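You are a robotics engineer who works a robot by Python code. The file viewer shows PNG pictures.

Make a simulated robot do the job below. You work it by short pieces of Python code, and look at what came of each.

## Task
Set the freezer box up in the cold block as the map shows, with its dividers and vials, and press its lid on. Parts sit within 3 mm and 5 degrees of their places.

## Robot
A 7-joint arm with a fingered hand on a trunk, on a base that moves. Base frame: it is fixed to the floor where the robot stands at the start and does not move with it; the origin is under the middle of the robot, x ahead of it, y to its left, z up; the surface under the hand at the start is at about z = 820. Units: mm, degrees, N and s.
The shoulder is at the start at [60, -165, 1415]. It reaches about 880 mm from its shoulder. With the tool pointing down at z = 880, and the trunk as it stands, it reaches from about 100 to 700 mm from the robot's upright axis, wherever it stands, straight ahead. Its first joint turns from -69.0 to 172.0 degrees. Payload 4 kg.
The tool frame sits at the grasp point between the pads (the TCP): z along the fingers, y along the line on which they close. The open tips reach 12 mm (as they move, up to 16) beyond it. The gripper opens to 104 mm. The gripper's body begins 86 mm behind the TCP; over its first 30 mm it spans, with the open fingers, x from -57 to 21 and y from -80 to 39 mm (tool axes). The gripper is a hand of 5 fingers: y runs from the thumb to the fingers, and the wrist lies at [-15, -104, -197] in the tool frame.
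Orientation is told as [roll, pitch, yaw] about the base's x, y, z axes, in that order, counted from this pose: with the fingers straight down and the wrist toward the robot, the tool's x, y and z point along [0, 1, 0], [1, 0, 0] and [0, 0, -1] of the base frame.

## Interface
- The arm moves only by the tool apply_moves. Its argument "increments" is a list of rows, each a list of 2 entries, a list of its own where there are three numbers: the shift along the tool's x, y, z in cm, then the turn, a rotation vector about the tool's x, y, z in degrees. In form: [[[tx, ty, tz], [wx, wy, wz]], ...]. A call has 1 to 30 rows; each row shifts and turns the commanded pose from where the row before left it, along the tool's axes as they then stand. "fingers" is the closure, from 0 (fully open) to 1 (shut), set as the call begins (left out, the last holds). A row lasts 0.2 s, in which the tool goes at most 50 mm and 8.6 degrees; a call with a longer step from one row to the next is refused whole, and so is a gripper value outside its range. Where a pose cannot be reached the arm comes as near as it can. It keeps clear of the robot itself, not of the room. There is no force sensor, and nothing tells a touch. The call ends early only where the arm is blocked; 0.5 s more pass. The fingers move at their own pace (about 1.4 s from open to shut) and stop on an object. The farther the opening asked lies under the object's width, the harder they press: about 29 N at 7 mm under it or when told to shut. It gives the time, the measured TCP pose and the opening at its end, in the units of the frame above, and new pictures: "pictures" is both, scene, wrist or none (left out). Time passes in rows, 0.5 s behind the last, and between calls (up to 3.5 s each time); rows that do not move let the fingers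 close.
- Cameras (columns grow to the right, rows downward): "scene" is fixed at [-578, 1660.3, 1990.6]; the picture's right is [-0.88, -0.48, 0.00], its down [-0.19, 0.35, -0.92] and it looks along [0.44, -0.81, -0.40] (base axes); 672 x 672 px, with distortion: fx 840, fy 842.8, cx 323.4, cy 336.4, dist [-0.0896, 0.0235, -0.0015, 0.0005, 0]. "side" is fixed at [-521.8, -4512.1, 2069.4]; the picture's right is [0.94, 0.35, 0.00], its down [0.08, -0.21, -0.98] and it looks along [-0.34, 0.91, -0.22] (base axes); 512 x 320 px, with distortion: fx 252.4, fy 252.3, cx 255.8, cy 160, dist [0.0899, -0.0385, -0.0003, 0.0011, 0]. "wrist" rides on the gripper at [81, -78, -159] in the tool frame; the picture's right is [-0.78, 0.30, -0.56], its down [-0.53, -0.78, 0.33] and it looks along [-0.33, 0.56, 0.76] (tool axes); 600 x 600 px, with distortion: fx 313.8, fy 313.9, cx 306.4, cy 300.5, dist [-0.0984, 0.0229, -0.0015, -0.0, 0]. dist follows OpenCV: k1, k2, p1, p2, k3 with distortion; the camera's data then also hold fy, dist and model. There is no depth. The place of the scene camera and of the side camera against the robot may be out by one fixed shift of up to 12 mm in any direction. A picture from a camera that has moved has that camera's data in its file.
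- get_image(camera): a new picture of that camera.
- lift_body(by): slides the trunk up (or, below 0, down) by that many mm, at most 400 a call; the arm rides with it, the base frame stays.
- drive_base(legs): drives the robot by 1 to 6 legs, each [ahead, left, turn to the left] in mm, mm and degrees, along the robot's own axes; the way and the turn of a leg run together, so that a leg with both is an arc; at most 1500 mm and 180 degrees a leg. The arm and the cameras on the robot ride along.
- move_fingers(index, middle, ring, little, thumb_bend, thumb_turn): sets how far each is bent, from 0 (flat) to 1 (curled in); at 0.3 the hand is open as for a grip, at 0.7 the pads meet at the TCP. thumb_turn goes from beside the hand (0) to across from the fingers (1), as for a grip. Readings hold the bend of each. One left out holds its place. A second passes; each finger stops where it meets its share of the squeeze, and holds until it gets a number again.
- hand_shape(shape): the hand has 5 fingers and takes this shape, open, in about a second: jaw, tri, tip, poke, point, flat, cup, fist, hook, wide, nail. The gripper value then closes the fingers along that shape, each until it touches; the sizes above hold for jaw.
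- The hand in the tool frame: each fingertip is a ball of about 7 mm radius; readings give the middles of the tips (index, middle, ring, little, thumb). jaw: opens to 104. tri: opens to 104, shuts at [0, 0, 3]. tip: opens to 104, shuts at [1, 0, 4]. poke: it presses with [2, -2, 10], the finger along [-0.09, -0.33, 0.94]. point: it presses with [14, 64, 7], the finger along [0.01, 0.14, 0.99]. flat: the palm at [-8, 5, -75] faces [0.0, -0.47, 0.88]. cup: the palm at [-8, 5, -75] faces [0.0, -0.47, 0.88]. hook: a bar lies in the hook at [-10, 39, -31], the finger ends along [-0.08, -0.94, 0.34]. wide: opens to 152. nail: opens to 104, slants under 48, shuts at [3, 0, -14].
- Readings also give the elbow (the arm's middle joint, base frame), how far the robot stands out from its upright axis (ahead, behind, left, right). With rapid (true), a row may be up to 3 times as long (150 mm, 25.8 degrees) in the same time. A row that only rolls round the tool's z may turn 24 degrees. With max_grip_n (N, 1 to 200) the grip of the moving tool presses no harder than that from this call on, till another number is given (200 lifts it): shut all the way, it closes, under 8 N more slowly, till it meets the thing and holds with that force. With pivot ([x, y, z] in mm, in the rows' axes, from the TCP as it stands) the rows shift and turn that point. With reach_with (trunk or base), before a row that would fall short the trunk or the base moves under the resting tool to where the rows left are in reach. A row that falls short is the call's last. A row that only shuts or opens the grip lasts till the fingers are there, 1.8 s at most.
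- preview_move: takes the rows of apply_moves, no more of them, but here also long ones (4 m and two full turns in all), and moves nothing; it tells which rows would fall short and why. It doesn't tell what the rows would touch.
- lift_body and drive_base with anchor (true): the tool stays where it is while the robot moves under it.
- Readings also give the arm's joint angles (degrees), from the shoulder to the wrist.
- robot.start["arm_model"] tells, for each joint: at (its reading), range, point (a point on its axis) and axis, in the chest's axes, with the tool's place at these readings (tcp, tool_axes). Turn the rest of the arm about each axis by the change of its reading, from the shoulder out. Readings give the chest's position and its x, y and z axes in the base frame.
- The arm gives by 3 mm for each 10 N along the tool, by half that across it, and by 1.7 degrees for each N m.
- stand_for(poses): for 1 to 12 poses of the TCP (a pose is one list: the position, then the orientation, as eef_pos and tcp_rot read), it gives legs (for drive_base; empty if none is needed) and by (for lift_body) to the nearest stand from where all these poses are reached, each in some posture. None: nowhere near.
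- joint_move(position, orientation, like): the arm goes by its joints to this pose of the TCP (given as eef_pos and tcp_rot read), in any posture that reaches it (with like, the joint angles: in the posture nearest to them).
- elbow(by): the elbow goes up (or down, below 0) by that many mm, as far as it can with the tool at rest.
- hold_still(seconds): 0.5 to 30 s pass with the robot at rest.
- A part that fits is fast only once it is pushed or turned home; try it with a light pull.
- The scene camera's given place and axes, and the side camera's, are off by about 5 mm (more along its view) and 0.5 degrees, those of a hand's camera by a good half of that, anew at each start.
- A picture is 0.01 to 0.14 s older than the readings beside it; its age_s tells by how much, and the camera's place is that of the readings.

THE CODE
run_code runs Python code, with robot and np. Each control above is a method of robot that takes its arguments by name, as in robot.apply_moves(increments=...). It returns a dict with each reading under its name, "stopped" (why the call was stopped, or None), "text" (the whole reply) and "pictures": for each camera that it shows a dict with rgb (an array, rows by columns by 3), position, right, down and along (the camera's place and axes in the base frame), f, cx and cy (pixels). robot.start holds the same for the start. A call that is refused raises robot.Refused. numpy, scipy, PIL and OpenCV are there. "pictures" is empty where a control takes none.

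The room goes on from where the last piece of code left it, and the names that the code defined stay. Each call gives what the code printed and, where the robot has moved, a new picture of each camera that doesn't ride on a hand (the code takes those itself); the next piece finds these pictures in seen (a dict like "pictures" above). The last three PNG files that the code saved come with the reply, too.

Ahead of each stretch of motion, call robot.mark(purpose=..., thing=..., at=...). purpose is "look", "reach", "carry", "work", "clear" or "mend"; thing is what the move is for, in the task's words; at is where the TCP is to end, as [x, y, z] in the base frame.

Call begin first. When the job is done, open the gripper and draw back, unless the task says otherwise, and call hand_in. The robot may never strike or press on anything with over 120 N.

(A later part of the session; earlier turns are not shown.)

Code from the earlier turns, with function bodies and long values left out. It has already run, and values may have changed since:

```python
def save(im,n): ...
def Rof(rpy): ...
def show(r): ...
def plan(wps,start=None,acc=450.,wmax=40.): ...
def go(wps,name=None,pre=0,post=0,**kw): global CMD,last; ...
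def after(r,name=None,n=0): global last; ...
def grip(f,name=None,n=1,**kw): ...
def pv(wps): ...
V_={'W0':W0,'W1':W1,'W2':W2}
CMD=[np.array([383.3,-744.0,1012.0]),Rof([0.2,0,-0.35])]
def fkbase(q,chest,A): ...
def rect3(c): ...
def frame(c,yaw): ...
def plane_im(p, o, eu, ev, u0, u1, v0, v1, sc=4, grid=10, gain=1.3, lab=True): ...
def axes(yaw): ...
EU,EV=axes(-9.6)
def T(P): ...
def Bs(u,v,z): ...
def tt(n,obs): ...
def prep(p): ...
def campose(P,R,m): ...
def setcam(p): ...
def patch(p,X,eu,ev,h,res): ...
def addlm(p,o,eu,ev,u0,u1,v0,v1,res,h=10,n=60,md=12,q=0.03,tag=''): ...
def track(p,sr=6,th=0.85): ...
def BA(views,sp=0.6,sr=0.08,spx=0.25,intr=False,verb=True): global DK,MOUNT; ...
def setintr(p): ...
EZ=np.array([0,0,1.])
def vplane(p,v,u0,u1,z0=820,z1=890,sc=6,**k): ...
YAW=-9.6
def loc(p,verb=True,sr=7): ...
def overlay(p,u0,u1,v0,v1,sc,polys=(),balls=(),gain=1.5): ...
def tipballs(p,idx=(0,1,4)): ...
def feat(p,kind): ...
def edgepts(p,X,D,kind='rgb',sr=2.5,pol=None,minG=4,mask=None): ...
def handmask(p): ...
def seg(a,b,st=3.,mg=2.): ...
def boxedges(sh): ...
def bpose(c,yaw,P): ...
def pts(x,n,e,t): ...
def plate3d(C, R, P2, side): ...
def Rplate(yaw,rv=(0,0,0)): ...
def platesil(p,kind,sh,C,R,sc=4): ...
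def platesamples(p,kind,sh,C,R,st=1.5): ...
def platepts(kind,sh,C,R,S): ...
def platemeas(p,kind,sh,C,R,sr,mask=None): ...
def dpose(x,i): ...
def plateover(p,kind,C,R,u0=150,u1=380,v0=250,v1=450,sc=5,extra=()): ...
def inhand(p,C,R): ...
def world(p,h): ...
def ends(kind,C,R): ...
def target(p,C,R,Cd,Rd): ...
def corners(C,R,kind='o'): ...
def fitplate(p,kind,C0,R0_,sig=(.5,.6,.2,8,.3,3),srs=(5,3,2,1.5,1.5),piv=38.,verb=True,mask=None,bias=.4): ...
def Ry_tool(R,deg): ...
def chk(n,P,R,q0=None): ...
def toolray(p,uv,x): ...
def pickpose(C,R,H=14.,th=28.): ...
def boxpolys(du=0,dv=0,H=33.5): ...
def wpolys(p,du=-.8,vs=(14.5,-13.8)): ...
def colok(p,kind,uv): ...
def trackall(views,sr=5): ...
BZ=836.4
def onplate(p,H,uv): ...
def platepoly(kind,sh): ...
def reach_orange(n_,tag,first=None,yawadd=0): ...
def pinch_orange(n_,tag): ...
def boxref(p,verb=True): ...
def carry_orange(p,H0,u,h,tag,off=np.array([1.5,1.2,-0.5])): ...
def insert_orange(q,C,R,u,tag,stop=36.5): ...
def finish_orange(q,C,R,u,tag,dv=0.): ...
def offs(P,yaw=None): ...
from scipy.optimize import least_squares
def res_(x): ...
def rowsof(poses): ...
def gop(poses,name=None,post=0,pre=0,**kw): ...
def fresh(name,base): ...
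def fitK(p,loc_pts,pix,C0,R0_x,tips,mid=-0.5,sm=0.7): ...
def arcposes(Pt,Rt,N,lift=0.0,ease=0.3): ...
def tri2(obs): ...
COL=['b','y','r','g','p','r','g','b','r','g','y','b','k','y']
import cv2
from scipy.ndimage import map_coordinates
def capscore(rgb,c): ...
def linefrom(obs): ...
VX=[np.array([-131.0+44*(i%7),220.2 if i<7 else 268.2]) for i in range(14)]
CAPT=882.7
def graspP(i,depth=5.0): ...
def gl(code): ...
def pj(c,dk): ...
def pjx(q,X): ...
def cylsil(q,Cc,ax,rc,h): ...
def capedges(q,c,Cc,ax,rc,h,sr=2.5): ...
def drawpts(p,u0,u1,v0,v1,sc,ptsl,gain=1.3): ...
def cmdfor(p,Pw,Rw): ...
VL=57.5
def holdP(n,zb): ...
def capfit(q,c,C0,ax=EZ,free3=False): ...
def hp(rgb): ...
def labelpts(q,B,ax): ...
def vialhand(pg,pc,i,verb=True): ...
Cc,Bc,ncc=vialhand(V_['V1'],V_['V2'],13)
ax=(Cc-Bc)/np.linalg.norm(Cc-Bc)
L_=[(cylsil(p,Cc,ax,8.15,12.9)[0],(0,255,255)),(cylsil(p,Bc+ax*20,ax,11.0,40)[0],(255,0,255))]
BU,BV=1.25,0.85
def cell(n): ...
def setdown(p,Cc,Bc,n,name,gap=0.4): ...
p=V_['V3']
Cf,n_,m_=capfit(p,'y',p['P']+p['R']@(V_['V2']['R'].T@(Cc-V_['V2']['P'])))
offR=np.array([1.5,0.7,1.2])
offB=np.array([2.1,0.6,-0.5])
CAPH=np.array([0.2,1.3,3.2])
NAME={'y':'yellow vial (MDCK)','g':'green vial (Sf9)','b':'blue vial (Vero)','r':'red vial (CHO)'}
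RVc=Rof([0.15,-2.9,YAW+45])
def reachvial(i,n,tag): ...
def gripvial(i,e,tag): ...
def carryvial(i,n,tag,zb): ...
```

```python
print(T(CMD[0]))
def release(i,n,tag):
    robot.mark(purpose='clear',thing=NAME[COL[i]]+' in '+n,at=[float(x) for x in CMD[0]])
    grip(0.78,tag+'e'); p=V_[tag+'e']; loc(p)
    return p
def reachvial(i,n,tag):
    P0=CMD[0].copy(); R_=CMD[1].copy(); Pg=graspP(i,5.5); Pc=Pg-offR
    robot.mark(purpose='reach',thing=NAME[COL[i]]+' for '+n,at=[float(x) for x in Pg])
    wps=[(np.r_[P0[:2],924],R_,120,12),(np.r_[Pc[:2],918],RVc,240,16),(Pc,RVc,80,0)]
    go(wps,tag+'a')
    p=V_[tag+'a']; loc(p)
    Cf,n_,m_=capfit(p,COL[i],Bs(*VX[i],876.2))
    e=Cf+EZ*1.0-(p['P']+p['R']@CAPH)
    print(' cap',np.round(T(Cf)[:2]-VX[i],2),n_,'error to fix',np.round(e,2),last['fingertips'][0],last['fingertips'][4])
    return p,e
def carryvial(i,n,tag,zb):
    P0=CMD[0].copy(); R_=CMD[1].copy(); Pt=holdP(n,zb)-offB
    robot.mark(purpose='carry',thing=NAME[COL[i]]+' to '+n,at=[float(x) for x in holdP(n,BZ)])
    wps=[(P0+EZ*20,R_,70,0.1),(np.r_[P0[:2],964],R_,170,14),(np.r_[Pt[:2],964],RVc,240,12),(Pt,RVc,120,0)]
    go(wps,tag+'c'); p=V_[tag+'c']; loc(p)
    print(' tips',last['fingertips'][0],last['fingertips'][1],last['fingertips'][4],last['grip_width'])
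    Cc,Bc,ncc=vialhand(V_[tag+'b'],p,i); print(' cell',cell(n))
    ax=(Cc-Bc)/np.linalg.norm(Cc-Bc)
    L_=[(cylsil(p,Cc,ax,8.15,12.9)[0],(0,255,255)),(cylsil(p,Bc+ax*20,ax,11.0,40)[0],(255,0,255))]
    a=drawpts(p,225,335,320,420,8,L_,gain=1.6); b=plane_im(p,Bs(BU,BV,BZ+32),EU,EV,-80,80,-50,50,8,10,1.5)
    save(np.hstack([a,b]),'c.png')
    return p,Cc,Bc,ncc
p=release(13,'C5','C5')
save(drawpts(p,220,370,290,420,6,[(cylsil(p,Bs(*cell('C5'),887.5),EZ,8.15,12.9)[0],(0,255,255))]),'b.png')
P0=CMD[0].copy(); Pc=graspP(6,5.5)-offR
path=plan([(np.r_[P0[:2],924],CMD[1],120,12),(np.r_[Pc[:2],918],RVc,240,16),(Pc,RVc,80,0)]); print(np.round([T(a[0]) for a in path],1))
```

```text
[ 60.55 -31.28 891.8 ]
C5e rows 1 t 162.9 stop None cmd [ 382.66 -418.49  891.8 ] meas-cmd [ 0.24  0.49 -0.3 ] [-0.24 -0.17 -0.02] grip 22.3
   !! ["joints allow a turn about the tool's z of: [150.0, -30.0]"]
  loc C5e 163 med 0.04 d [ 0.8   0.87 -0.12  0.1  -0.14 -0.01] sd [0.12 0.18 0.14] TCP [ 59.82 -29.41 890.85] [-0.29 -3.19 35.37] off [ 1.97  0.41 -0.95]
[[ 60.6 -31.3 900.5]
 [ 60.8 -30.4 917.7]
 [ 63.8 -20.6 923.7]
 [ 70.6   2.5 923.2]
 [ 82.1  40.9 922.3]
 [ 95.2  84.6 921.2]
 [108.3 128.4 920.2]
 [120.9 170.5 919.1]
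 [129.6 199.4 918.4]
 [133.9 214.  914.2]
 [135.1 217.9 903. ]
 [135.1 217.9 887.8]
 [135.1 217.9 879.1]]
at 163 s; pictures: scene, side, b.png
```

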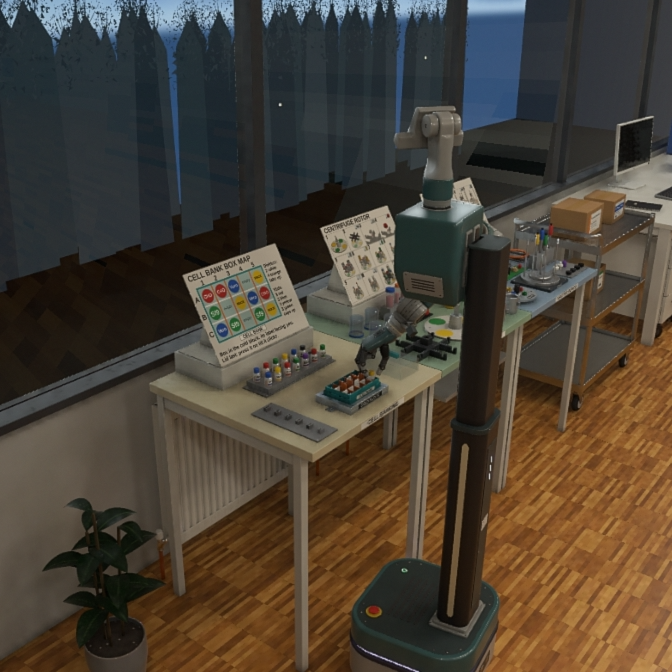

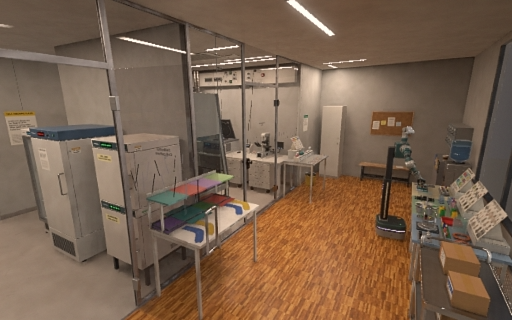

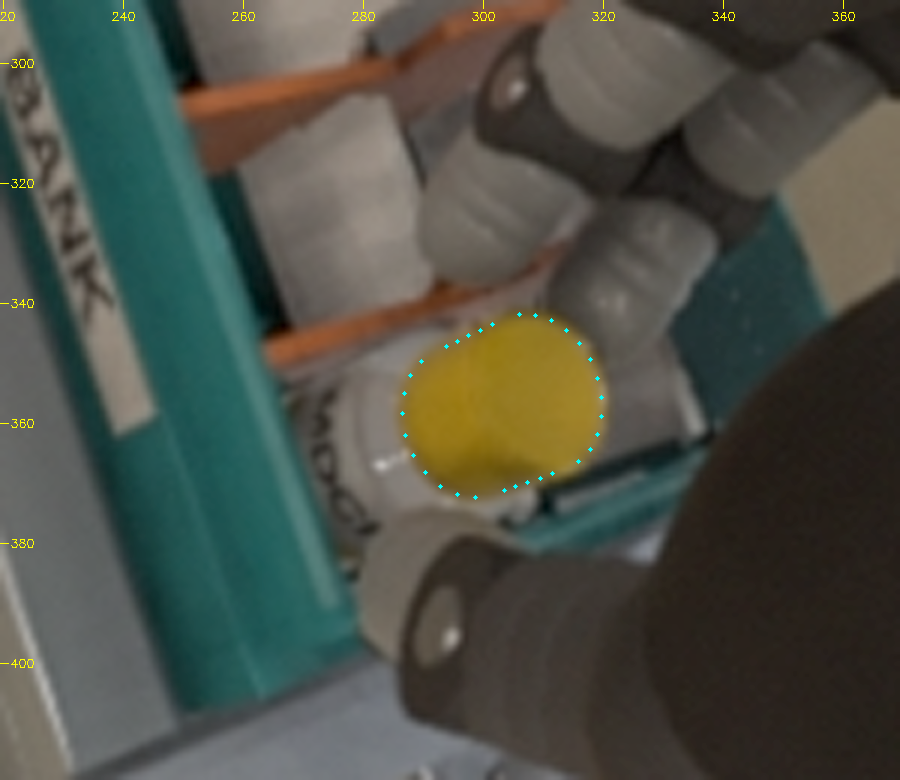

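```python
p,e=reachvial(6,'C4','C4')
save(drawpts(p,220,370,290,420,5,[(cylsil(p,Bs(*VX[6],876.2),EZ,8.15,12.9)[0],(0,255,255))]),'a.png')
assert np.linalg.norm(e)<3.5
p=gripvial(6,e,'C4')
assert 8<last['grip_width']<16
p,Cc,Bc,ncc=carryvial(6,'C4','C4',879)
```

```text
C4a rows 13 t 166.7 stop None cmd [ 615.96 -533.57  879.13] meas-cmd [0.94 1.27 1.77] [-0.01 -0.25  0.09] grip 22.3
   !! ["joints allow a turn about the tool's z of: [0.0, 0.0]"]
  loc C4a 125 med 0.04 d [ 0.25  0.21  0.48 -0.01 -0.02  0.02] sd [0.15 0.1  0.15] TCP [133.77 220.12 881.45] [-0.07 -3.15 35.47] off [2.37 0.97 2.32]
 cap [-0.19 -0.26] 32 error to fix [-1.1  -0.04 -1.12] [8.5, 19.2, 5.1] [-0.2, -19.1, 2.3]
C4b rows 0 t 167.7 stop None cmd [ 614.86 -533.61  878.  ] meas-cmd [2.84 0.61 2.2 ] [-0.15 -0.23  0.09] grip 12.4
   !! ["joints allow a turn about the tool's z of: [0.0, 0.0]"]
  loc C4b 124 med 0.04 d [-0.45  0.34 -0.45  0.07  0.01 -0.04] sd [0.15 0.1  0.15] TCP [134.05 219.47 880.03] [-0.09 -3.09 35.5 ] off [2.79 0.83 2.03]
 tips [9.3, 12.5, 3.5] [-8.5, 13.2, 2.8] [-0.7, -12.7, 3.1] 12.4
C4c rows 15 t 171.2 stop None cmd [ 387.19 -390.8   934.31] meas-cmd [-0.09  2.6  -0.11] [-0.15 -0.23  0.09] grip 10.3
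   !! ["joints allow a turn about the tool's z of: [130.0, -50.0]"]
  loc C4c 162 med 0.05 d [ 1.37  0.72  0.48 -0.03 -0.1   0.02] sd [0.12 0.16 0.16] TCP [ 29.64 -30.78 935.45] [-0.18 -3.1  35.42] off [1.11 2.71 1.14]
 tips [9.3, 12.5, 3.5] [-8.4, 12.0, 3.7] [-0.7, -12.7, 3.1] 10.3
 cap at pick [-0.    0.45] 26 0.32 | cap shift [ 0.23 -0.71] 25 0.27 | foot shift [-0.71 -0.66] ncc 0.94 | cap [ 28.8 -30.3 931.6] foot [ 27.9 -30.6 880.6]
 cell [ 30.25 -28.15]
at 171 s; pictures: scene, side, a.png
```

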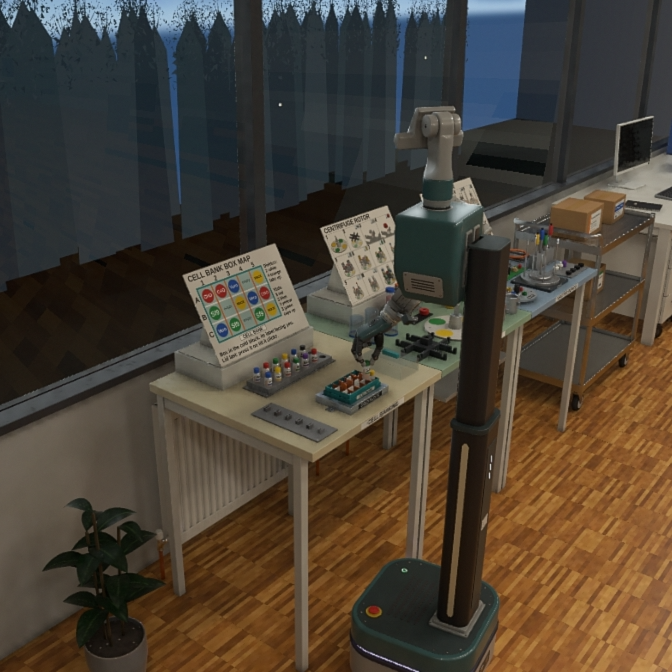

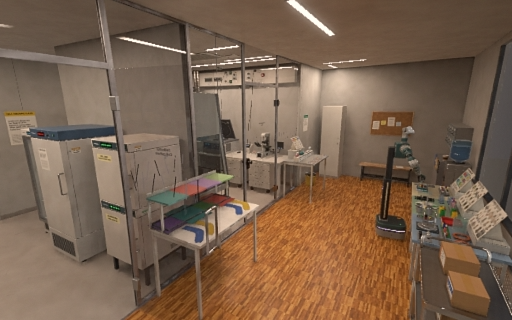

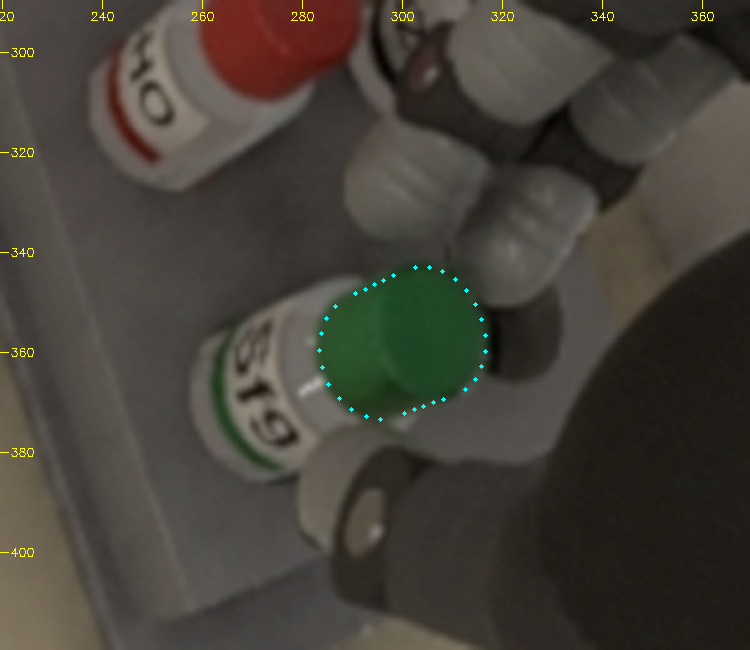

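```python
def showcarry(p,Cc,Bc):
    ax=(Cc-Bc)/np.linalg.norm(Cc-Bc)
    L_=[(cylsil(p,Cc,ax,8.15,12.9)[0],(0,255,255)),(cylsil(p,Bc+ax*20,ax,11.0,40)[0],(255,0,255))]
    a=drawpts(p,225,335,320,420,6,L_,gain=1.6); b=plane_im(p,Bs(BU,BV,BZ+32),EU,EV,-80,80,-50,50,6,10,1.5)
    return np.hstack([a,b])
save(showcarry(p,Cc,Bc),'c.png')
def boxshift(p):
    # centre of the divider tops in the plane of their top edges
    def prof(a,b,n,ts,ss):
        X=Bs(BU,BV,BZ+32)+a[None,None]*ts[:,None,None]+b[None,None]*ss[None,:,None]
        uv=pjx(p,X.reshape(-1,3)); return np.stack([map_coordinates(p['rgb'][...,k].astype(float),[uv[:,1],uv[:,0]],order=1).reshape(len(ts),len(ss)).mean(1) for k in range(3)],1)
    us=[]
    for u in (-43.5,-14.5,14.5,43.5):
        for ss in (np.arange(-39,-22.),np.arange(24,39.)):
            ts=np.arange(u-5,u+5,0.1); c=prof(EU,EV,0,ts,ss); o=(c[:,0]-c[:,2])
            if o.max()>60:
                w=np.clip(o-0.75*o.max(),0,None); us.append((w*ts).sum()/w.sum()-u)
    vs=[]
    for v in (-14.5,14.5):
        for u in (-58,-29,29,58):
            ts=np.arange(v-4,v+6,0.1); c=prof(EV,EU,0,ts,np.arange(u-5,u+6.)); g=c.mean(1); dg=-np.gradient(g)
            if dg.max()>2.5 and g[30]>90:
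                w=np.clip(dg-0.4*dg.max(),0,None); vs.append((w*ts).sum()/w.sum()-v-1.2)
    return np.round(us,1),np.round(vs,1)
print(boxshift(V_['V2']),boxshift(p))
```

```text
(array([0.4, 0.7, 0.5, 0.7, 0.2, 0.2, 4.2]), array([-0.1, -0.3, -0.4, -0.4, -0.1, -0.3, -0.7])) (array([ 0.3,  0.5,  0.4, -0. , -0.1]), array([-0.2, -0.4, -0.2, -0.4]))
at 171 s; pictures: c.png
```

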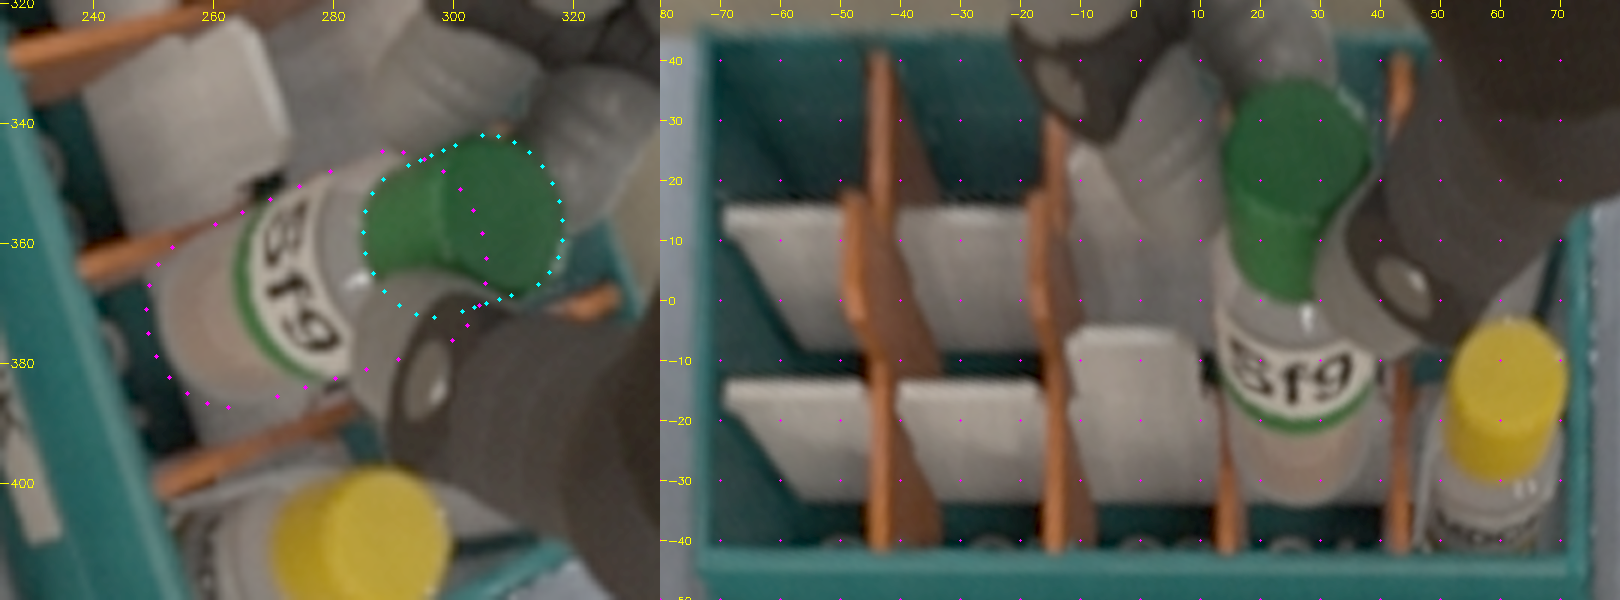

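```python
BU,BV=1.5,0.6
def checkdown(i,n,tag,pc,Cc):
    p=V_[tag+'d']; loc(p)
    Cp=p['P']+p['R']@(pc['R'].T@(Cc-pc['P']))
    Cf,n_,m_=capfit(p,COL[i],Cp); dd=np.linalg.norm(Cf-Cp)
    print(' down: cap',np.round(T(Cf),1),'cell',cell(n),'slip',round(dd,2),n_,round(m_,2),last['grip_width'])
    return dd<1.5 and m_<0.6 and abs(T(Cf)[2]-887.6)<2.2
def putvial(i,n,pc,Cc,Bc):
    setdown(pc,Cc,Bc,n,n+'d')
    assert checkdown(i,n,n,pc,Cc)
    p=release(i,n,n)
    Cf,n_,m_=capfit(p,COL[i],Bs(*cell(n),887.5)); print(' stands at',np.round(T(Cf)[:2]-cell(n),2),n_,round(m_,2))
    return drawpts(p,230,360,300,420,5,[(cylsil(p,Cf,EZ,8.15,12.9)[0],(0,255,255))])
def fetch(i,n,zb):
    p,e=reachvial(i,n,n); assert np.linalg.norm(e)<3.5
    p=gripvial(i,e,n); assert 8<last['grip_width']<16
    return carryvial(i,n,n,zb)
im1=putvial(6,'C4',p,Cc,Bc)
offR=np.array([1.9,1.0,1.7]); offB=np.array([1.3,1.8,0.4])
p,Cc,Bc,ncc=fetch(3,'C2',879)
print(boxshift(p))
save(np.hstack([im1,showcarry(p,Cc,Bc)]),'c.png')
```

```text
corr [2.26 2.13] down 43.8
C4d rows 0 t 173.4 stop None cmd [ 388.91 -393.38  890.49] meas-cmd [ 0.29  2.38 -0.19] [ 0.05 -0.33  0.09] grip 11.9
   !! ["joints allow a turn about the tool's z of: [140.0, -50.0]"]
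  loc C4d 153 med 0.05 d [ 0.19 -0.48 -0.39 -0.06 -0.03 -0.03] sd [0.13 0.18 0.18] TCP [ 33.04 -28.05 890.46] [-0.09 -3.12 35.44] off [ 1.52  1.48 -0.03]
 down: cap [ 32.4 -26.2 886.6] cell [ 30.5 -28.4] slip 1.37 25 0.34 11.9
C4e rows 1 t 174.9 stop None cmd [ 388.91 -393.38  890.49] meas-cmd [ 0.29  2.38 -0.79] [-0.23 -0.28 -0.02] grip 23.7
   !! ["joints allow a turn about the tool's z of: [140.0, -50.0]"]
  loc C4e 156 med 0.04 d [ 0.9  -0.09 -0.47  0.03 -0.02 -0.07] sd [0.1  0.14 0.17] TCP [ 33.02 -27.91 889.42] [-0.15 -3.07 35.36] off [ 1.66  1.48 -1.07]
 stands at [2.06 0.22] 28 0.19
C2a rows 13 t 178.1 stop None cmd [ 637.57 -403.72  878.63] meas-cmd [ 0.83 -0.48 -0.83] [-0.23 -0.28 -0.02] grip 23.6
   !! ["joints allow a turn about the tool's z of: [200.0, -10.0]"]
  loc C2a 103 med 0.04 d [0.67 1.1  0.35 0.08 0.01 0.03] sd [0.15 0.12 0.14] TCP [  2.75 219.49 878.48] [-0.1  -3.05 35.41] off [ 1.98  0.41 -0.15]
 cap [-0.41 -0.03] 32 error to fix [-0.05  1.01  1.85] [9.5, 18.5, 4.5] [0.1, -19.1, 2.6]
C2b rows 0 t 179.1 stop None cmd [ 637.52 -402.71  880.48] meas-cmd [ 0.78  0.61 -0.98] [-0.23 -0.28 -0.02] grip 13.0
   !! ["joints allow a turn about the tool's z of: [200.0, -10.0]"]
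  loc C2b 103 med 0.06 d [0.24 0.7  0.23 0.03 0.03 0.01] sd [0.15 0.12 0.14] TCP [  1.36 218.82 880.54] [-0.12 -3.04 35.39] off [1.61 0.88 0.07]
 tips [8.9, 11.8, 3.1] [-9.2, 13.4, 4.5] [-0.5, -13.8, 2.7] 13.0
C2c rows 14 t 182.4 stop None cmd [ 397.38 -335.02  933.41] meas-cmd [ 0.32  3.02 -1.31] [-0.23 -0.28 -0.02] grip 11.8
   !! ["joints allow a turn about the tool's z of: [120.0, -60.0]"]
  loc C2c 123 med 0.07 d [ 0.1  -0.02  0.01  0.    0.05  0.05] sd [0.1  0.11 0.17] TCP [-26.25 -29.41 932.4 ] [-0.09 -3.04 35.45] off [ 1.61  1.8  -1.01]
 tips [7.2, 11.7, 4.2] [-9.2, 13.4, 4.5] [-0.2, -12.5, 3.0] 11.8
 cap at pick [-0.12 -0.13] 26 0.25 | cap shift [-0.31 -0.1 ] 25 0.27 | foot shift [-0.02 -1.37] ncc 0.9 | cap [-27.  -28.3 928.1] foot [-26.6 -29.4 877.1]
 cell [-27.5 -28.4]
(array([-0. ,  0. ,  0.3, -0.2,  0.3]), array([ 0. , -0.5, -0.2, -0.5, -0.4]))
at 182 s; pictures: scene, side
```

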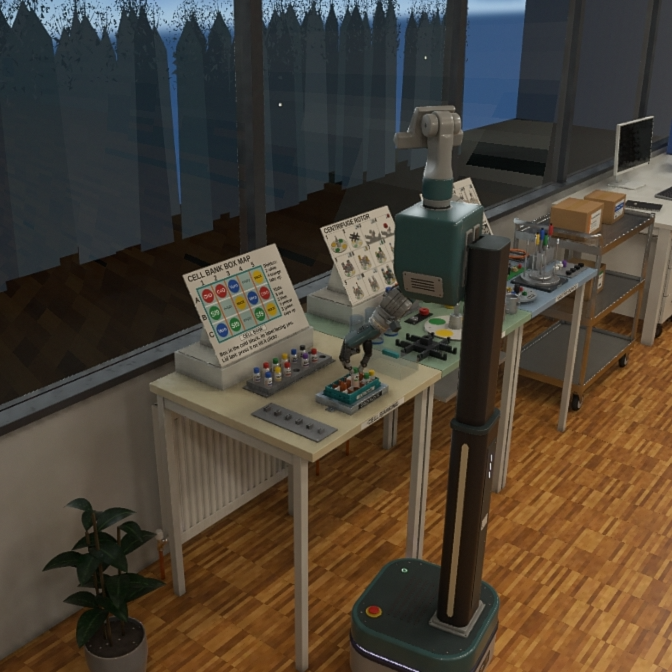

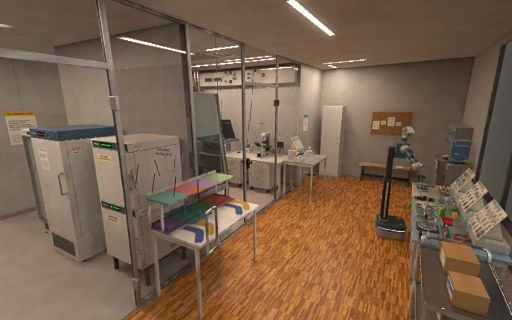

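```python
BU,BV=1.55,0.4
offD=np.array([1.7,1.2,-0.5])
def setdown(p,Cc,Bc,n,name,gap=0.5):
    mid=0.65*T(Bc)+0.35*T(Cc)
    d=cell(n)-mid[:2]; dv=d[0]*EU+d[1]*EV
    h=T(Bc)[2]-(BZ+gap)
    drift=0.5*((p['P']-p['cmd'])-offD)
    P0=CMD[0].copy(); R_=CMD[1].copy()
    print(' corr',np.round(d,2),'down',round(h,1),'drift',np.round(drift,1))
    s=np.array([0.07,0.22,0.46,0.72,0.92,1.0]) if h<47 else np.array([0.05,0.16,0.36,0.58,0.79,0.94,1.0])
    gop([(P0+dv-EZ*h*a+drift*min(1,0.4+a),R_) for a in s],name)
save(showcarry(p,Cc,Bc),'a.png')
im1=putvial(3,'C2',p,Cc,Bc)
offR=np.array([1.8,0.8,0.6]); offB=np.array([1.5,1.8,-0.4])
p,Cc,Bc,ncc=fetch(0,'C1',879)
print(boxshift(p))
save(im1,'b.png'); save(showcarry(p,Cc,Bc),'c.png')
```

```text
corr [-0.67  0.41] down 40.2 drift [-0.   0.3 -0.3]
C2d rows 0 t 183.9 stop None cmd [ 397.85 -334.13  893.  ] meas-cmd [-0.55  0.43 -1.2 ] [-0.23 -0.28 -0.02] grip 11.8
   !! ["joints allow a turn about the tool's z of: [130.0, -60.0]"]
  loc C2d 140 med 0.06 d [0.76 0.59 0.38 0.08 0.04 0.03] sd [0.1  0.1  0.15] TCP [-26.41 -29.69 892.42] [-0.08 -3.04 35.44] off [ 0.88  1.12 -0.58]
 down: cap [-27.  -28.6 888.1] cell [-27.45 -28.6 ] slip 0.2 25 0.27 11.8
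C2e rows 1 t 185.4 stop None cmd [ 397.85 -334.13  893.  ] meas-cmd [-0.55  0.33 -1.  ] [-0.23 -0.28 -0.02] grip 23.2
   !! ["joints allow a turn about the tool's z of: [130.0, -60.0]"]
  loc C2e 140 med 0.06 d [0.59 0.61 0.35 0.07 0.04 0.03] sd [0.09 0.1  0.14] TCP [-26.29 -29.83 892.6 ] [-0.1  -3.04 35.45] off [ 0.72  1.02 -0.4 ]
 stands at [-0.18 -0.23] 30 0.27
C1a rows 13 t 188.4 stop None cmd [ 659.68 -273.37  879.73] meas-cmd [ 0.92 -0.03 -0.13] [-0.23 -0.28 -0.02] grip 23.8
   !! ["joints allow a turn about the tool's z of: [150.0, -10.0]"]
  loc C1a 21 med 0.07 d [ 0.62  0.96 -0.22  0.02  0.02  0.04] sd [0.32 0.23 0.22] TCP [-129.61  219.55  879.04] [-0.12 -2.97 35.5 ] off [ 2.    0.55 -0.69]
 cap [-0.07  0.41] 32 error to fix [0.21 0.25 1.29] [9.1, 18.7, 4.9] [-0.6, -19.9, 2.5]
C1b rows 0 t 189.5 stop None cmd [ 659.9  -273.12  881.02] meas-cmd [ 2.1   1.42 -1.92] [-0.23 -0.28 -0.02] grip 12.7
   !! ["joints allow a turn about the tool's z of: [150.0, -10.0]"]
  loc C1b 21 med 0.05 d [-0.09  0.78  0.15  0.01 -0.02  0.04] sd [0.32 0.23 0.22] TCP [-130.61  220.12  879.82] [-0.14 -3.06 35.47] off [ 2.52  1.19 -1.2 ]
 tips [8.8, 11.6, 4.2] [-9.2, 12.2, 4.2] [0.2, -14.0, 2.1] 12.7
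C1c rows 14 t 192.8 stop None cmd [ 401.81 -306.44  934.21] meas-cmd [-0.61  1.14 -2.41] [-0.23 -0.28 -0.02] grip 10.7
   !! ["joints allow a turn about the tool's z of: [120.0, -60.0]"]
  loc C1c 105 med 0.07 d [ 0.28 -0.33  0.45 -0.01 -0.06  0.03] sd [0.1  0.11 0.16] TCP [-53.9  -30.33 932.91] [-0.15 -3.01 35.41] off [ 0.88  0.65 -1.3 ]
 tips [8.1, 11.5, 4.1] [-8.1, 10.8, 4.5] [0.6, -14.4, 2.7] 10.7
 cap at pick [-0.27  0.42] 26 0.31 | cap shift [ 0.43 -0.49] 26 0.26 | foot shift [ 1.47 -0.71] ncc 0.89 | cap [-54.1 -30.3 929.3] foot [-52.8 -31.  878.3]
 cell [-56.45 -28.6 ]
(array([-0.1,  0.1,  0. , -0.3,  0.1]), array([-0.3, -0.4]))
at 193 s; pictures: scene, side, a.png, b.png, c.png
```

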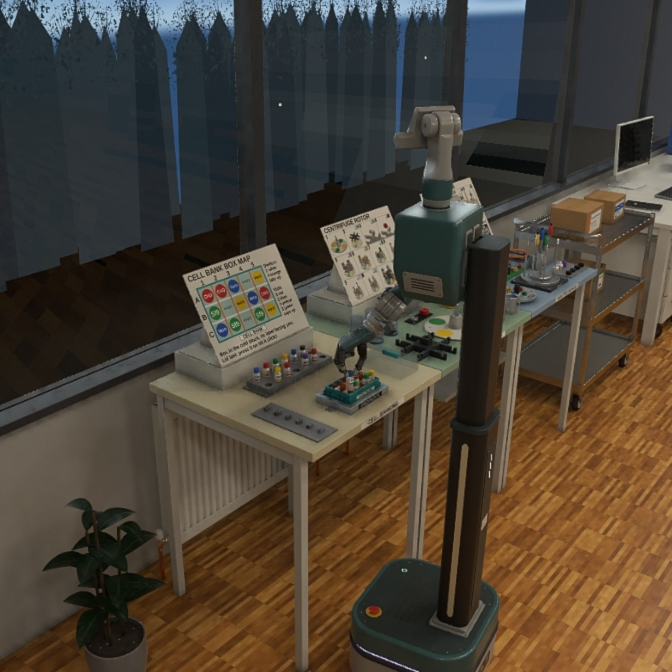

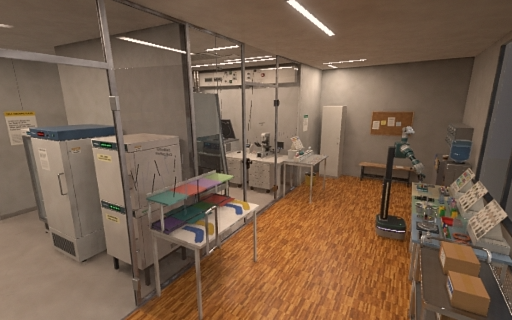

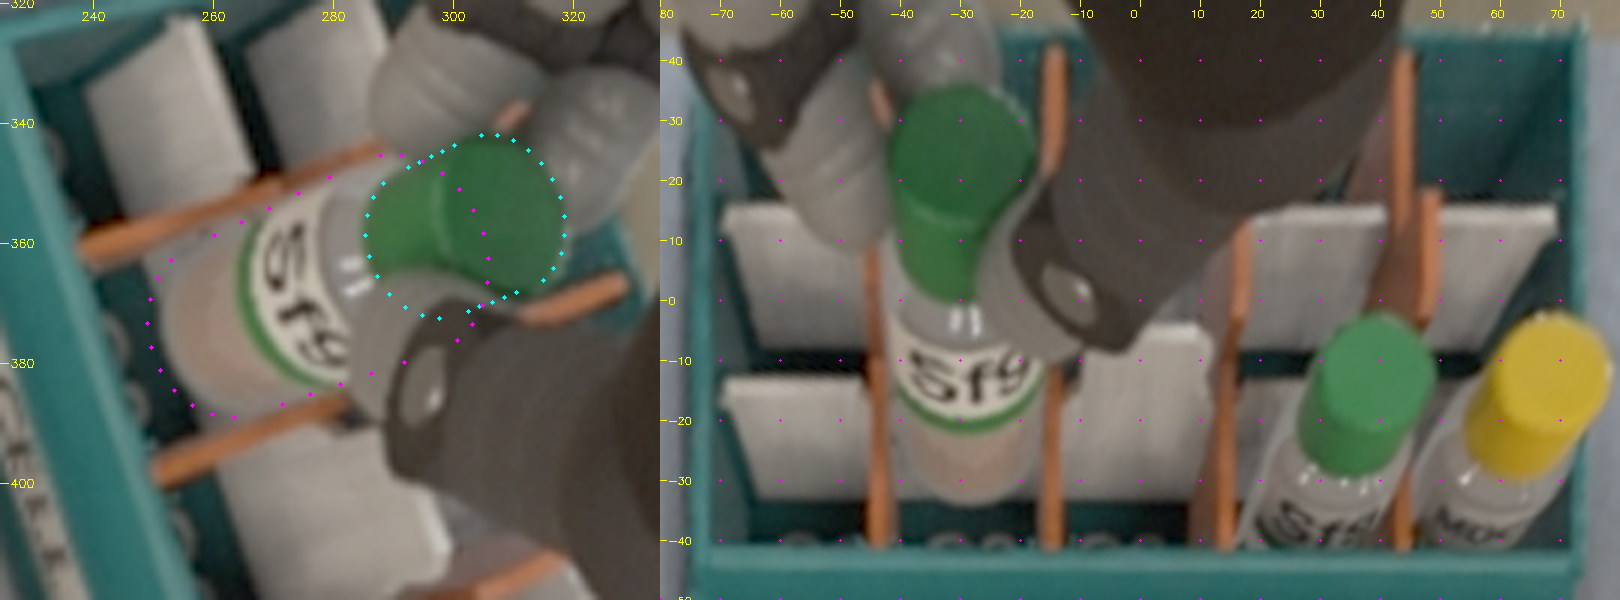

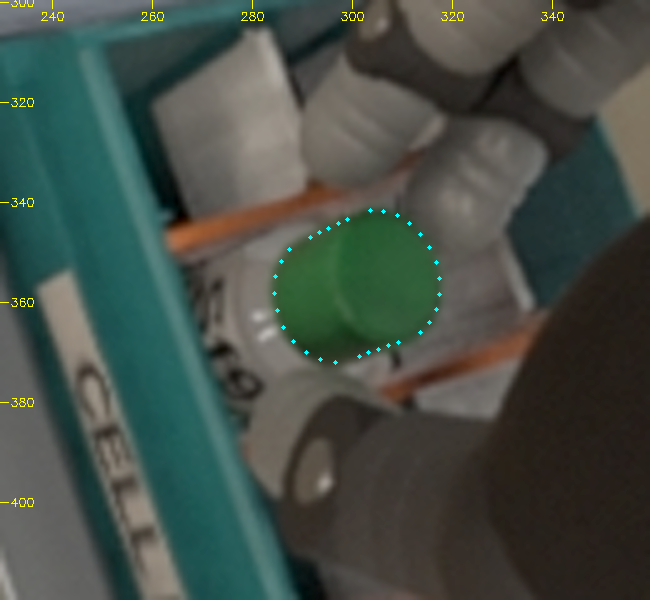

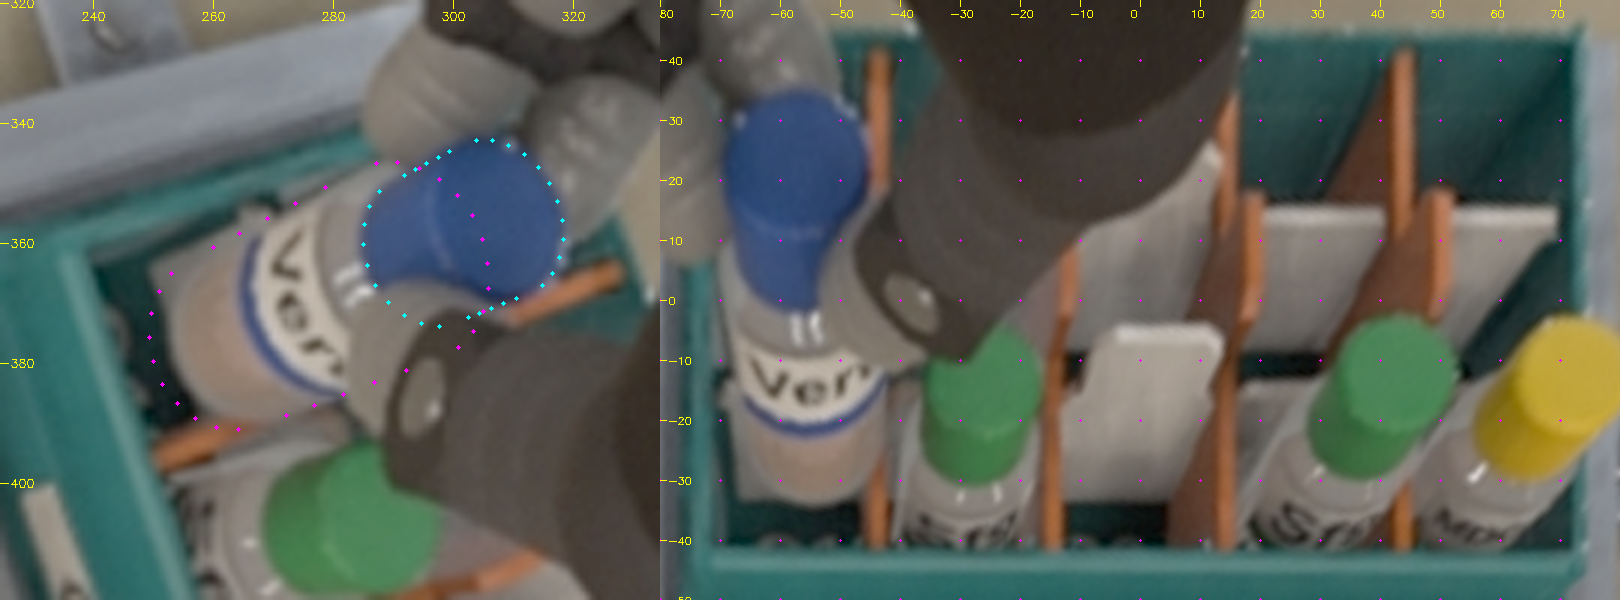

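```python
GAP=lambda n: 1.8 if (n[0]=='B' or n=='A3') else 0.5
def checkdown(i,n,tag,pc,Cc):
    p=V_[tag+'d']; loc(p)
    Cp=p['P']+p['R']@(pc['R'].T@(Cc-pc['P']))
    Cf,n_,m_=capfit(p,COL[i],Cp); dd=np.linalg.norm(Cf-Cp)
    print(' down: cap',np.round(T(Cf),1),'cell',cell(n),'slip',round(dd,2),n_,round(m_,2),last['grip_width'])
    return dd<2.0 and m_<0.6 and abs(T(Cf)[2]-887.4-GAP(n))<2.2
def putvial(i,n,pc,Cc,Bc):
    setdown(pc,Cc,Bc,n,n+'d',gap=GAP(n))
    assert checkdown(i,n,n,pc,Cc)
    p=release(i,n,n)
    Cf,n_,m_=capfit(p,COL[i],Bs(*cell(n),887.5)); print(' stands at',np.round(T(Cf)[:2]-cell(n),2),n_,round(m_,2))
    return drawpts(p,230,360,300,420,5,[(cylsil(p,Cf,EZ,8.15,12.9)[0],(0,255,255))])
def fetch(i,n,zb):
    p,e=reachvial(i,n,n); assert np.linalg.norm(e)<3.5
    if GAP(n)>1: e=e+0.6*EZ
    p=gripvial(i,e,n); assert 8<last['grip_width']<16
    return carryvial(i,n,n,zb)
HCAP=np.array([-0.2,1.1,2.9])
im1=putvial(0,'C1',p,Cc,Bc)
offR=np.array([2.0,0.9,0.9]); offB=np.array([1.6,1.3,-0.3])
p,Cc,Bc,ncc=fetch(5,'B5',889)
print(boxshift(p))
save(im1,'b.png'); save(showcarry(p,Cc,Bc),'c.png')
```

```text
corr [-3.2   2.16] down 41.4 drift [-0.4 -0.3 -0.4]
C1d rows 0 t 194.5 stop None cmd [ 404.06 -303.93  892.42] meas-cmd [0.94 1.13 0.18] [-0.23 -0.28 -0.02] grip 10.7
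   !! ["joints allow a turn about the tool's z of: [130.0, -60.0]"]
  loc C1d 126 med 0.05 d [-0.19  0.72 -0.52  0.05  0.08 -0.  ] sd [0.12 0.11 0.18] TCP [-57.15 -28.24 892.23] [-0.07 -3.01 35.42] off [ 1.23  0.99 -0.19]
 down: cap [-57.4 -28.2 888.6] cell [-56.45 -28.6 ] slip 0.07 26 0.24 10.7
C1e rows 1 t 196.0 stop None cmd [ 404.06 -303.93  892.42] meas-cmd [1.14 0.93 0.38] [-0.23 -0.28 -0.02] grip 21.9
   !! ["joints allow a turn about the tool's z of: [130.0, -60.0]"]
  loc C1e 126 med 0.06 d [ 0.01  0.68 -0.35  0.04  0.04  0.  ] sd [0.11 0.09 0.18] TCP [-57.01 -27.8  892.6 ] [-0.11 -3.02 35.43] off [1.64 0.78 0.18]
 stands at [-1.36  1.71] 32 0.28
B5a rows 13 t 199.0 stop None cmd [ 622.8  -490.39  879.43] meas-cmd [ 1.5   1.49 -0.33] [-0.15 -0.23 -0.01] grip 21.9
   !! ["joints allow a turn about the tool's z of: [0.0, -10.0]"]
  loc B5a 119 med 0.04 d [ 0.25 -0.25 -0.45 -0.02  0.06 -0.01] sd [0.18 0.1  0.16] TCP [ 89.41 219.92 878.7 ] [-0.05 -3.04 35.46] off [ 2.73  1.55 -0.72]
 cap [-0.3  -0.36] 32 error to fix [-1.04 -0.3   1.62] [8.4, 19.2, 4.6] [0.1, -18.3, 3.0]
B5b rows 0 t 200.6 stop None cmd [ 621.76 -490.68  881.65] meas-cmd [1.74 1.28 1.05] [-0.23 -0.28 -0.02] grip 10.5
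   !! ["joints allow a turn about the tool's z of: [0.0, -10.0]"]
  loc B5b 122 med 0.04 d [-0.17  0.93 -1.72  0.06  0.06  0.06] sd [0.17 0.1  0.16] TCP [ 90.28 218.9  881.35] [-0.1  -3.02 35.42] off [ 2.62  1.16 -0.3 ]
 tips [9.3, 11.6, 4.0] [-8.2, 11.2, 4.2] [-0.8, -13.4, 3.1] 10.5
B5c rows 13 t 203.6 stop None cmd [ 411.33 -424.64  944.14] meas-cmd [0.87 3.24 0.56] [-0.23 -0.28 -0.02] grip 10.4
   !! ["joints allow a turn about the tool's z of: [100.0, -30.0]"]
  loc B5c 174 med 0.05 d [ 0.35  0.5  -0.03 -0.02 -0.01 -0.05] sd [0.08 0.11 0.16] TCP [ 58.93  -0.93 945.13] [-0.14 -3.05 35.36] off [1.53 2.69 0.99]
 tips [9.3, 11.6, 4.0] [-7.5, 11.5, 3.8] [-1.6, -14.5, 3.0] 10.4
 cap at pick [ 0.57 -0.64] 25 0.26 | cap shift [ 0.08 -0.15] 26 0.3 | foot shift [0.77 1.1 ] ncc 0.79 | cap [ 58.3  -0.4 940. ] foot [ 58.4   1.5 889. ]
 cell [59.55  0.4 ]
(array([-0.1, -0.2,  0.1, -0.6, -0.2, -0.2]), array([0.4, 0.3, 0. ]))
at 204 s; pictures: scene, side, b.png, c.png
```

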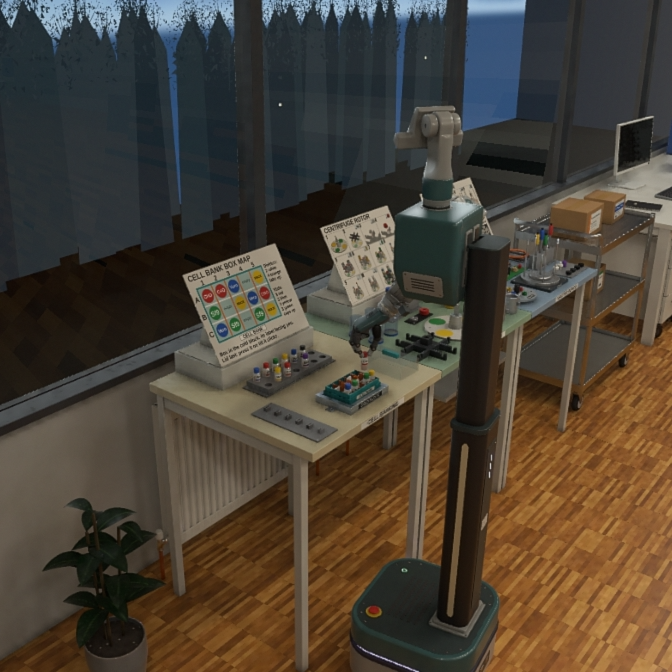

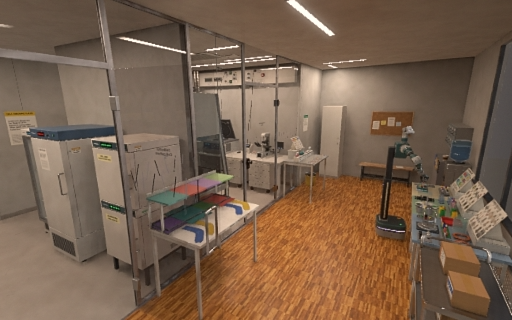

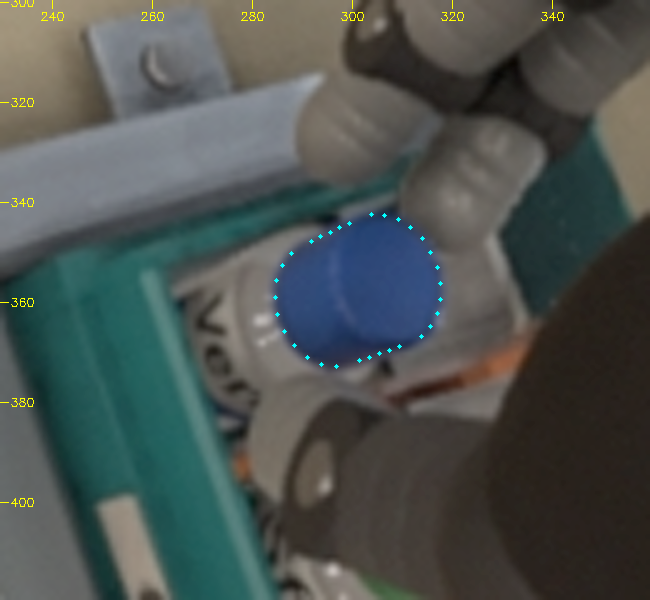

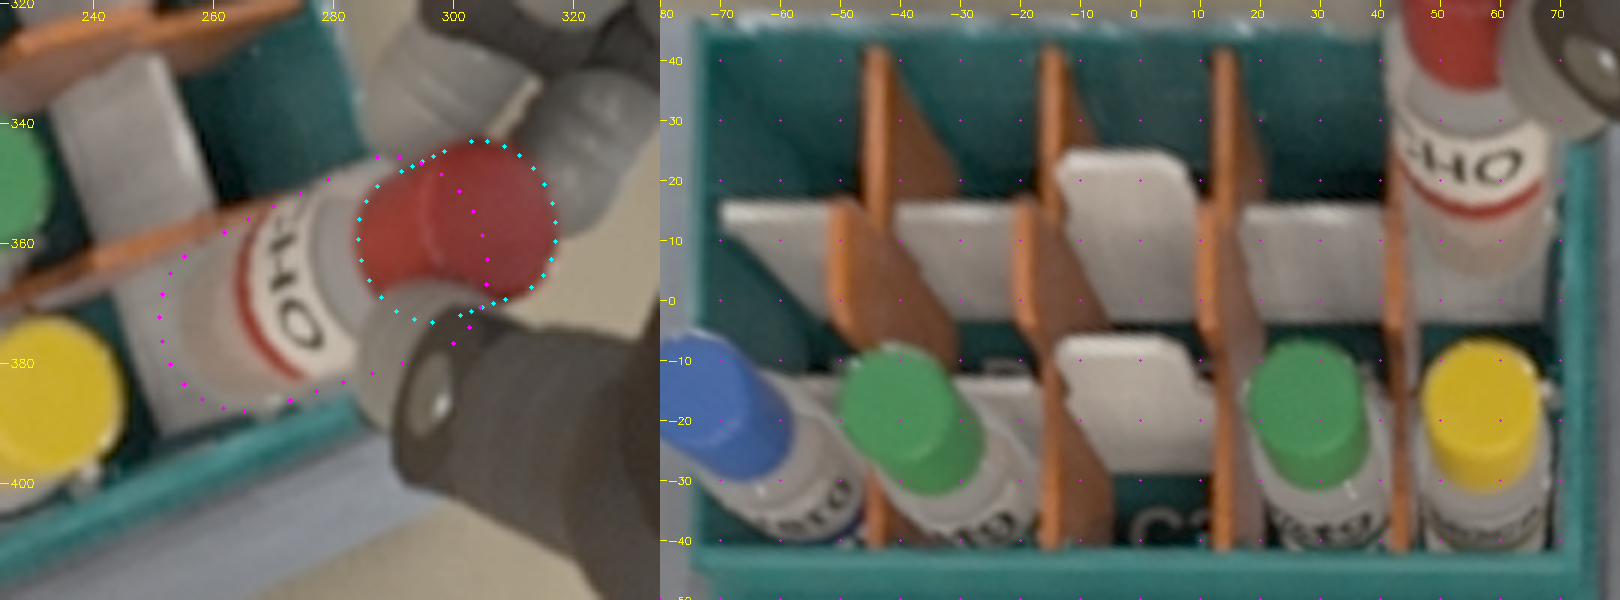

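```python
PLACED={'C5':'y','C4':'g','C2':'g','C1':'b'}
def audit(p):
    o={}
    for n,c in PLACED.items():
        try:
            Cf,n_,m_=capfit(p,c,Bs(*cell(n),887.5))
            if n_>=18: o[n]=[round(float(x),1) for x in T(Cf)[:2]-cell(n)]
        except Exception as ex: pass
    print(' audit',o)
audit(p)
im1=putvial(5,'B5',p,Cc,Bc); PLACED['B5']='r'
offR=np.array([2.2,1.0,0.0]); offB=np.array([1.5,1.8,0.1])
p,Cc,Bc,ncc=fetch(11,'B4',889)
print(boxshift(p)); audit(p)
save(im1,'b.png'); save(showcarry(p,Cc,Bc),'c.png')
```

```text
audit {'C5': [-0.6, 0.5], 'C4': [1.9, 1.0], 'C2': [-0.8, -0.3], 'C1': [-1.6, 2.0]}
 corr [ 1.17 -0.44] down 50.8 drift [-0.1  0.7  0.7]
B5d rows 0 t 205.4 stop None cmd [ 410.61 -424.97  894.11] meas-cmd [ 0.19  0.97 -0.11] [-0.23 -0.28 -0.02] grip 10.4
   !! ["joints allow a turn about the tool's z of: [130.0, -50.0]"]
  loc B5d 159 med 0.04 d [-0.06  1.44  0.23  0.04 -0.02 -0.03] sd [0.11 0.16 0.15] TCP [ 59.82  -1.93 893.89] [-0.11 -3.08 35.41] off [ 1.11  2.32 -0.22]
 down: cap [ 59.1  -1.4 888.7] cell [59.55  0.4 ] slip 0.09 25 0.27 10.4
B5e rows 1 t 206.9 stop None cmd [ 410.61 -424.97  894.11] meas-cmd [0.09 0.77 0.09] [-0.23 -0.28 -0.02] grip 22.7
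   !! ["joints allow a turn about the tool's z of: [130.0, -50.0]"]
  loc B5e 160 med 0.04 d [-0.09  1.34  0.29  0.04 -0.01 -0.02] sd [0.11 0.16 0.16] TCP [ 60.12  -2.02 894.14] [-0.11 -3.05 35.41] off [0.97 2.04 0.03]
 stands at [-1.34 -1.7 ] 32 0.27
B4a rows 13 t 210.1 stop None cmd [ 677.26 -455.11  880.33] meas-cmd [0.74 1.61 0.47] [-0.23 -0.28 -0.02] grip 22.9
   !! ["joints allow a turn about the tool's z of: [170.0, -70.0]"]
  loc B4a 107 med 0.05 d [-0.02 -0.02 -0.51  0.05  0.02 -0.01] sd [0.15 0.07 0.12] TCP [ 45.81 266.38 880.03] [-0.12 -3.04 35.49] off [ 1.35  1.52 -0.3 ]
 cap [-0.04 -0.12] 32 error to fix [ 0.73 -0.45  0.3 ] [9.7, 18.0, 3.9] [-0.1, -18.8, 2.9]
B4b rows 0 t 211.2 stop None cmd [ 677.99 -455.56  881.23] meas-cmd [ 1.11  0.86 -0.43] [-0.23 -0.28 -0.02] grip 13.0
   !! ["joints allow a turn about the tool's z of: [170.0, -70.0]"]
  loc B4b 106 med 0.06 d [ 0.41  1.06 -0.56  0.    0.01  0.03] sd [0.15 0.07 0.12] TCP [ 46.18 267.6  880.57] [-0.11 -3.02 35.42] off [ 1.76  1.4  -0.66]
 tips [9.2, 11.1, 4.0] [-8.7, 12.8, 2.8] [0.0, -13.2, 3.2] 13.0
B4c rows 14 t 214.5 stop None cmd [ 416.26 -396.55  943.74] meas-cmd [-0.36  1.55  1.66] [-0.23 -0.28 -0.02] grip 10.2
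   !! ["joints allow a turn about the tool's z of: [110.0, -40.0]"]
  loc B4c 149 med 0.06 d [-0.02  0.76 -0.72  0.05  0.1   0.01] sd [0.08 0.11 0.17] TCP [ 30.99  -1.82 944.2 ] [-0.11 -3.01 35.36] off [0.37 2.3  0.46]
 tips [8.6, 11.1, 4.3] [-9.6, 12.0, 2.9] [0.0, -13.2, 3.2] 10.2
 cap at pick [0.22 1.08] 26 0.29 | cap shift [ 0.21 -0.8 ] 25 0.2 | foot shift [ 0.07 -0.49] ncc 0.87 | cap [ 30.2  -0.9 939.8] foot [ 29.9  -1.7 888.8]
 cell [30.55  0.4 ]
(array([-0.5, -0. , -0.1,  0.1, -0.5,  0. ]), array([0.3, 0.2]))
 audit {'C5': [-0.5, 0.4], 'C4': [2.5, 0.8], 'C2': [-0.7, 0.0], 'C1': [-1.5, 1.9], 'B5': [-1.5, -2.0]}
at 214 s; pictures: scene, side, b.png, c.png
```

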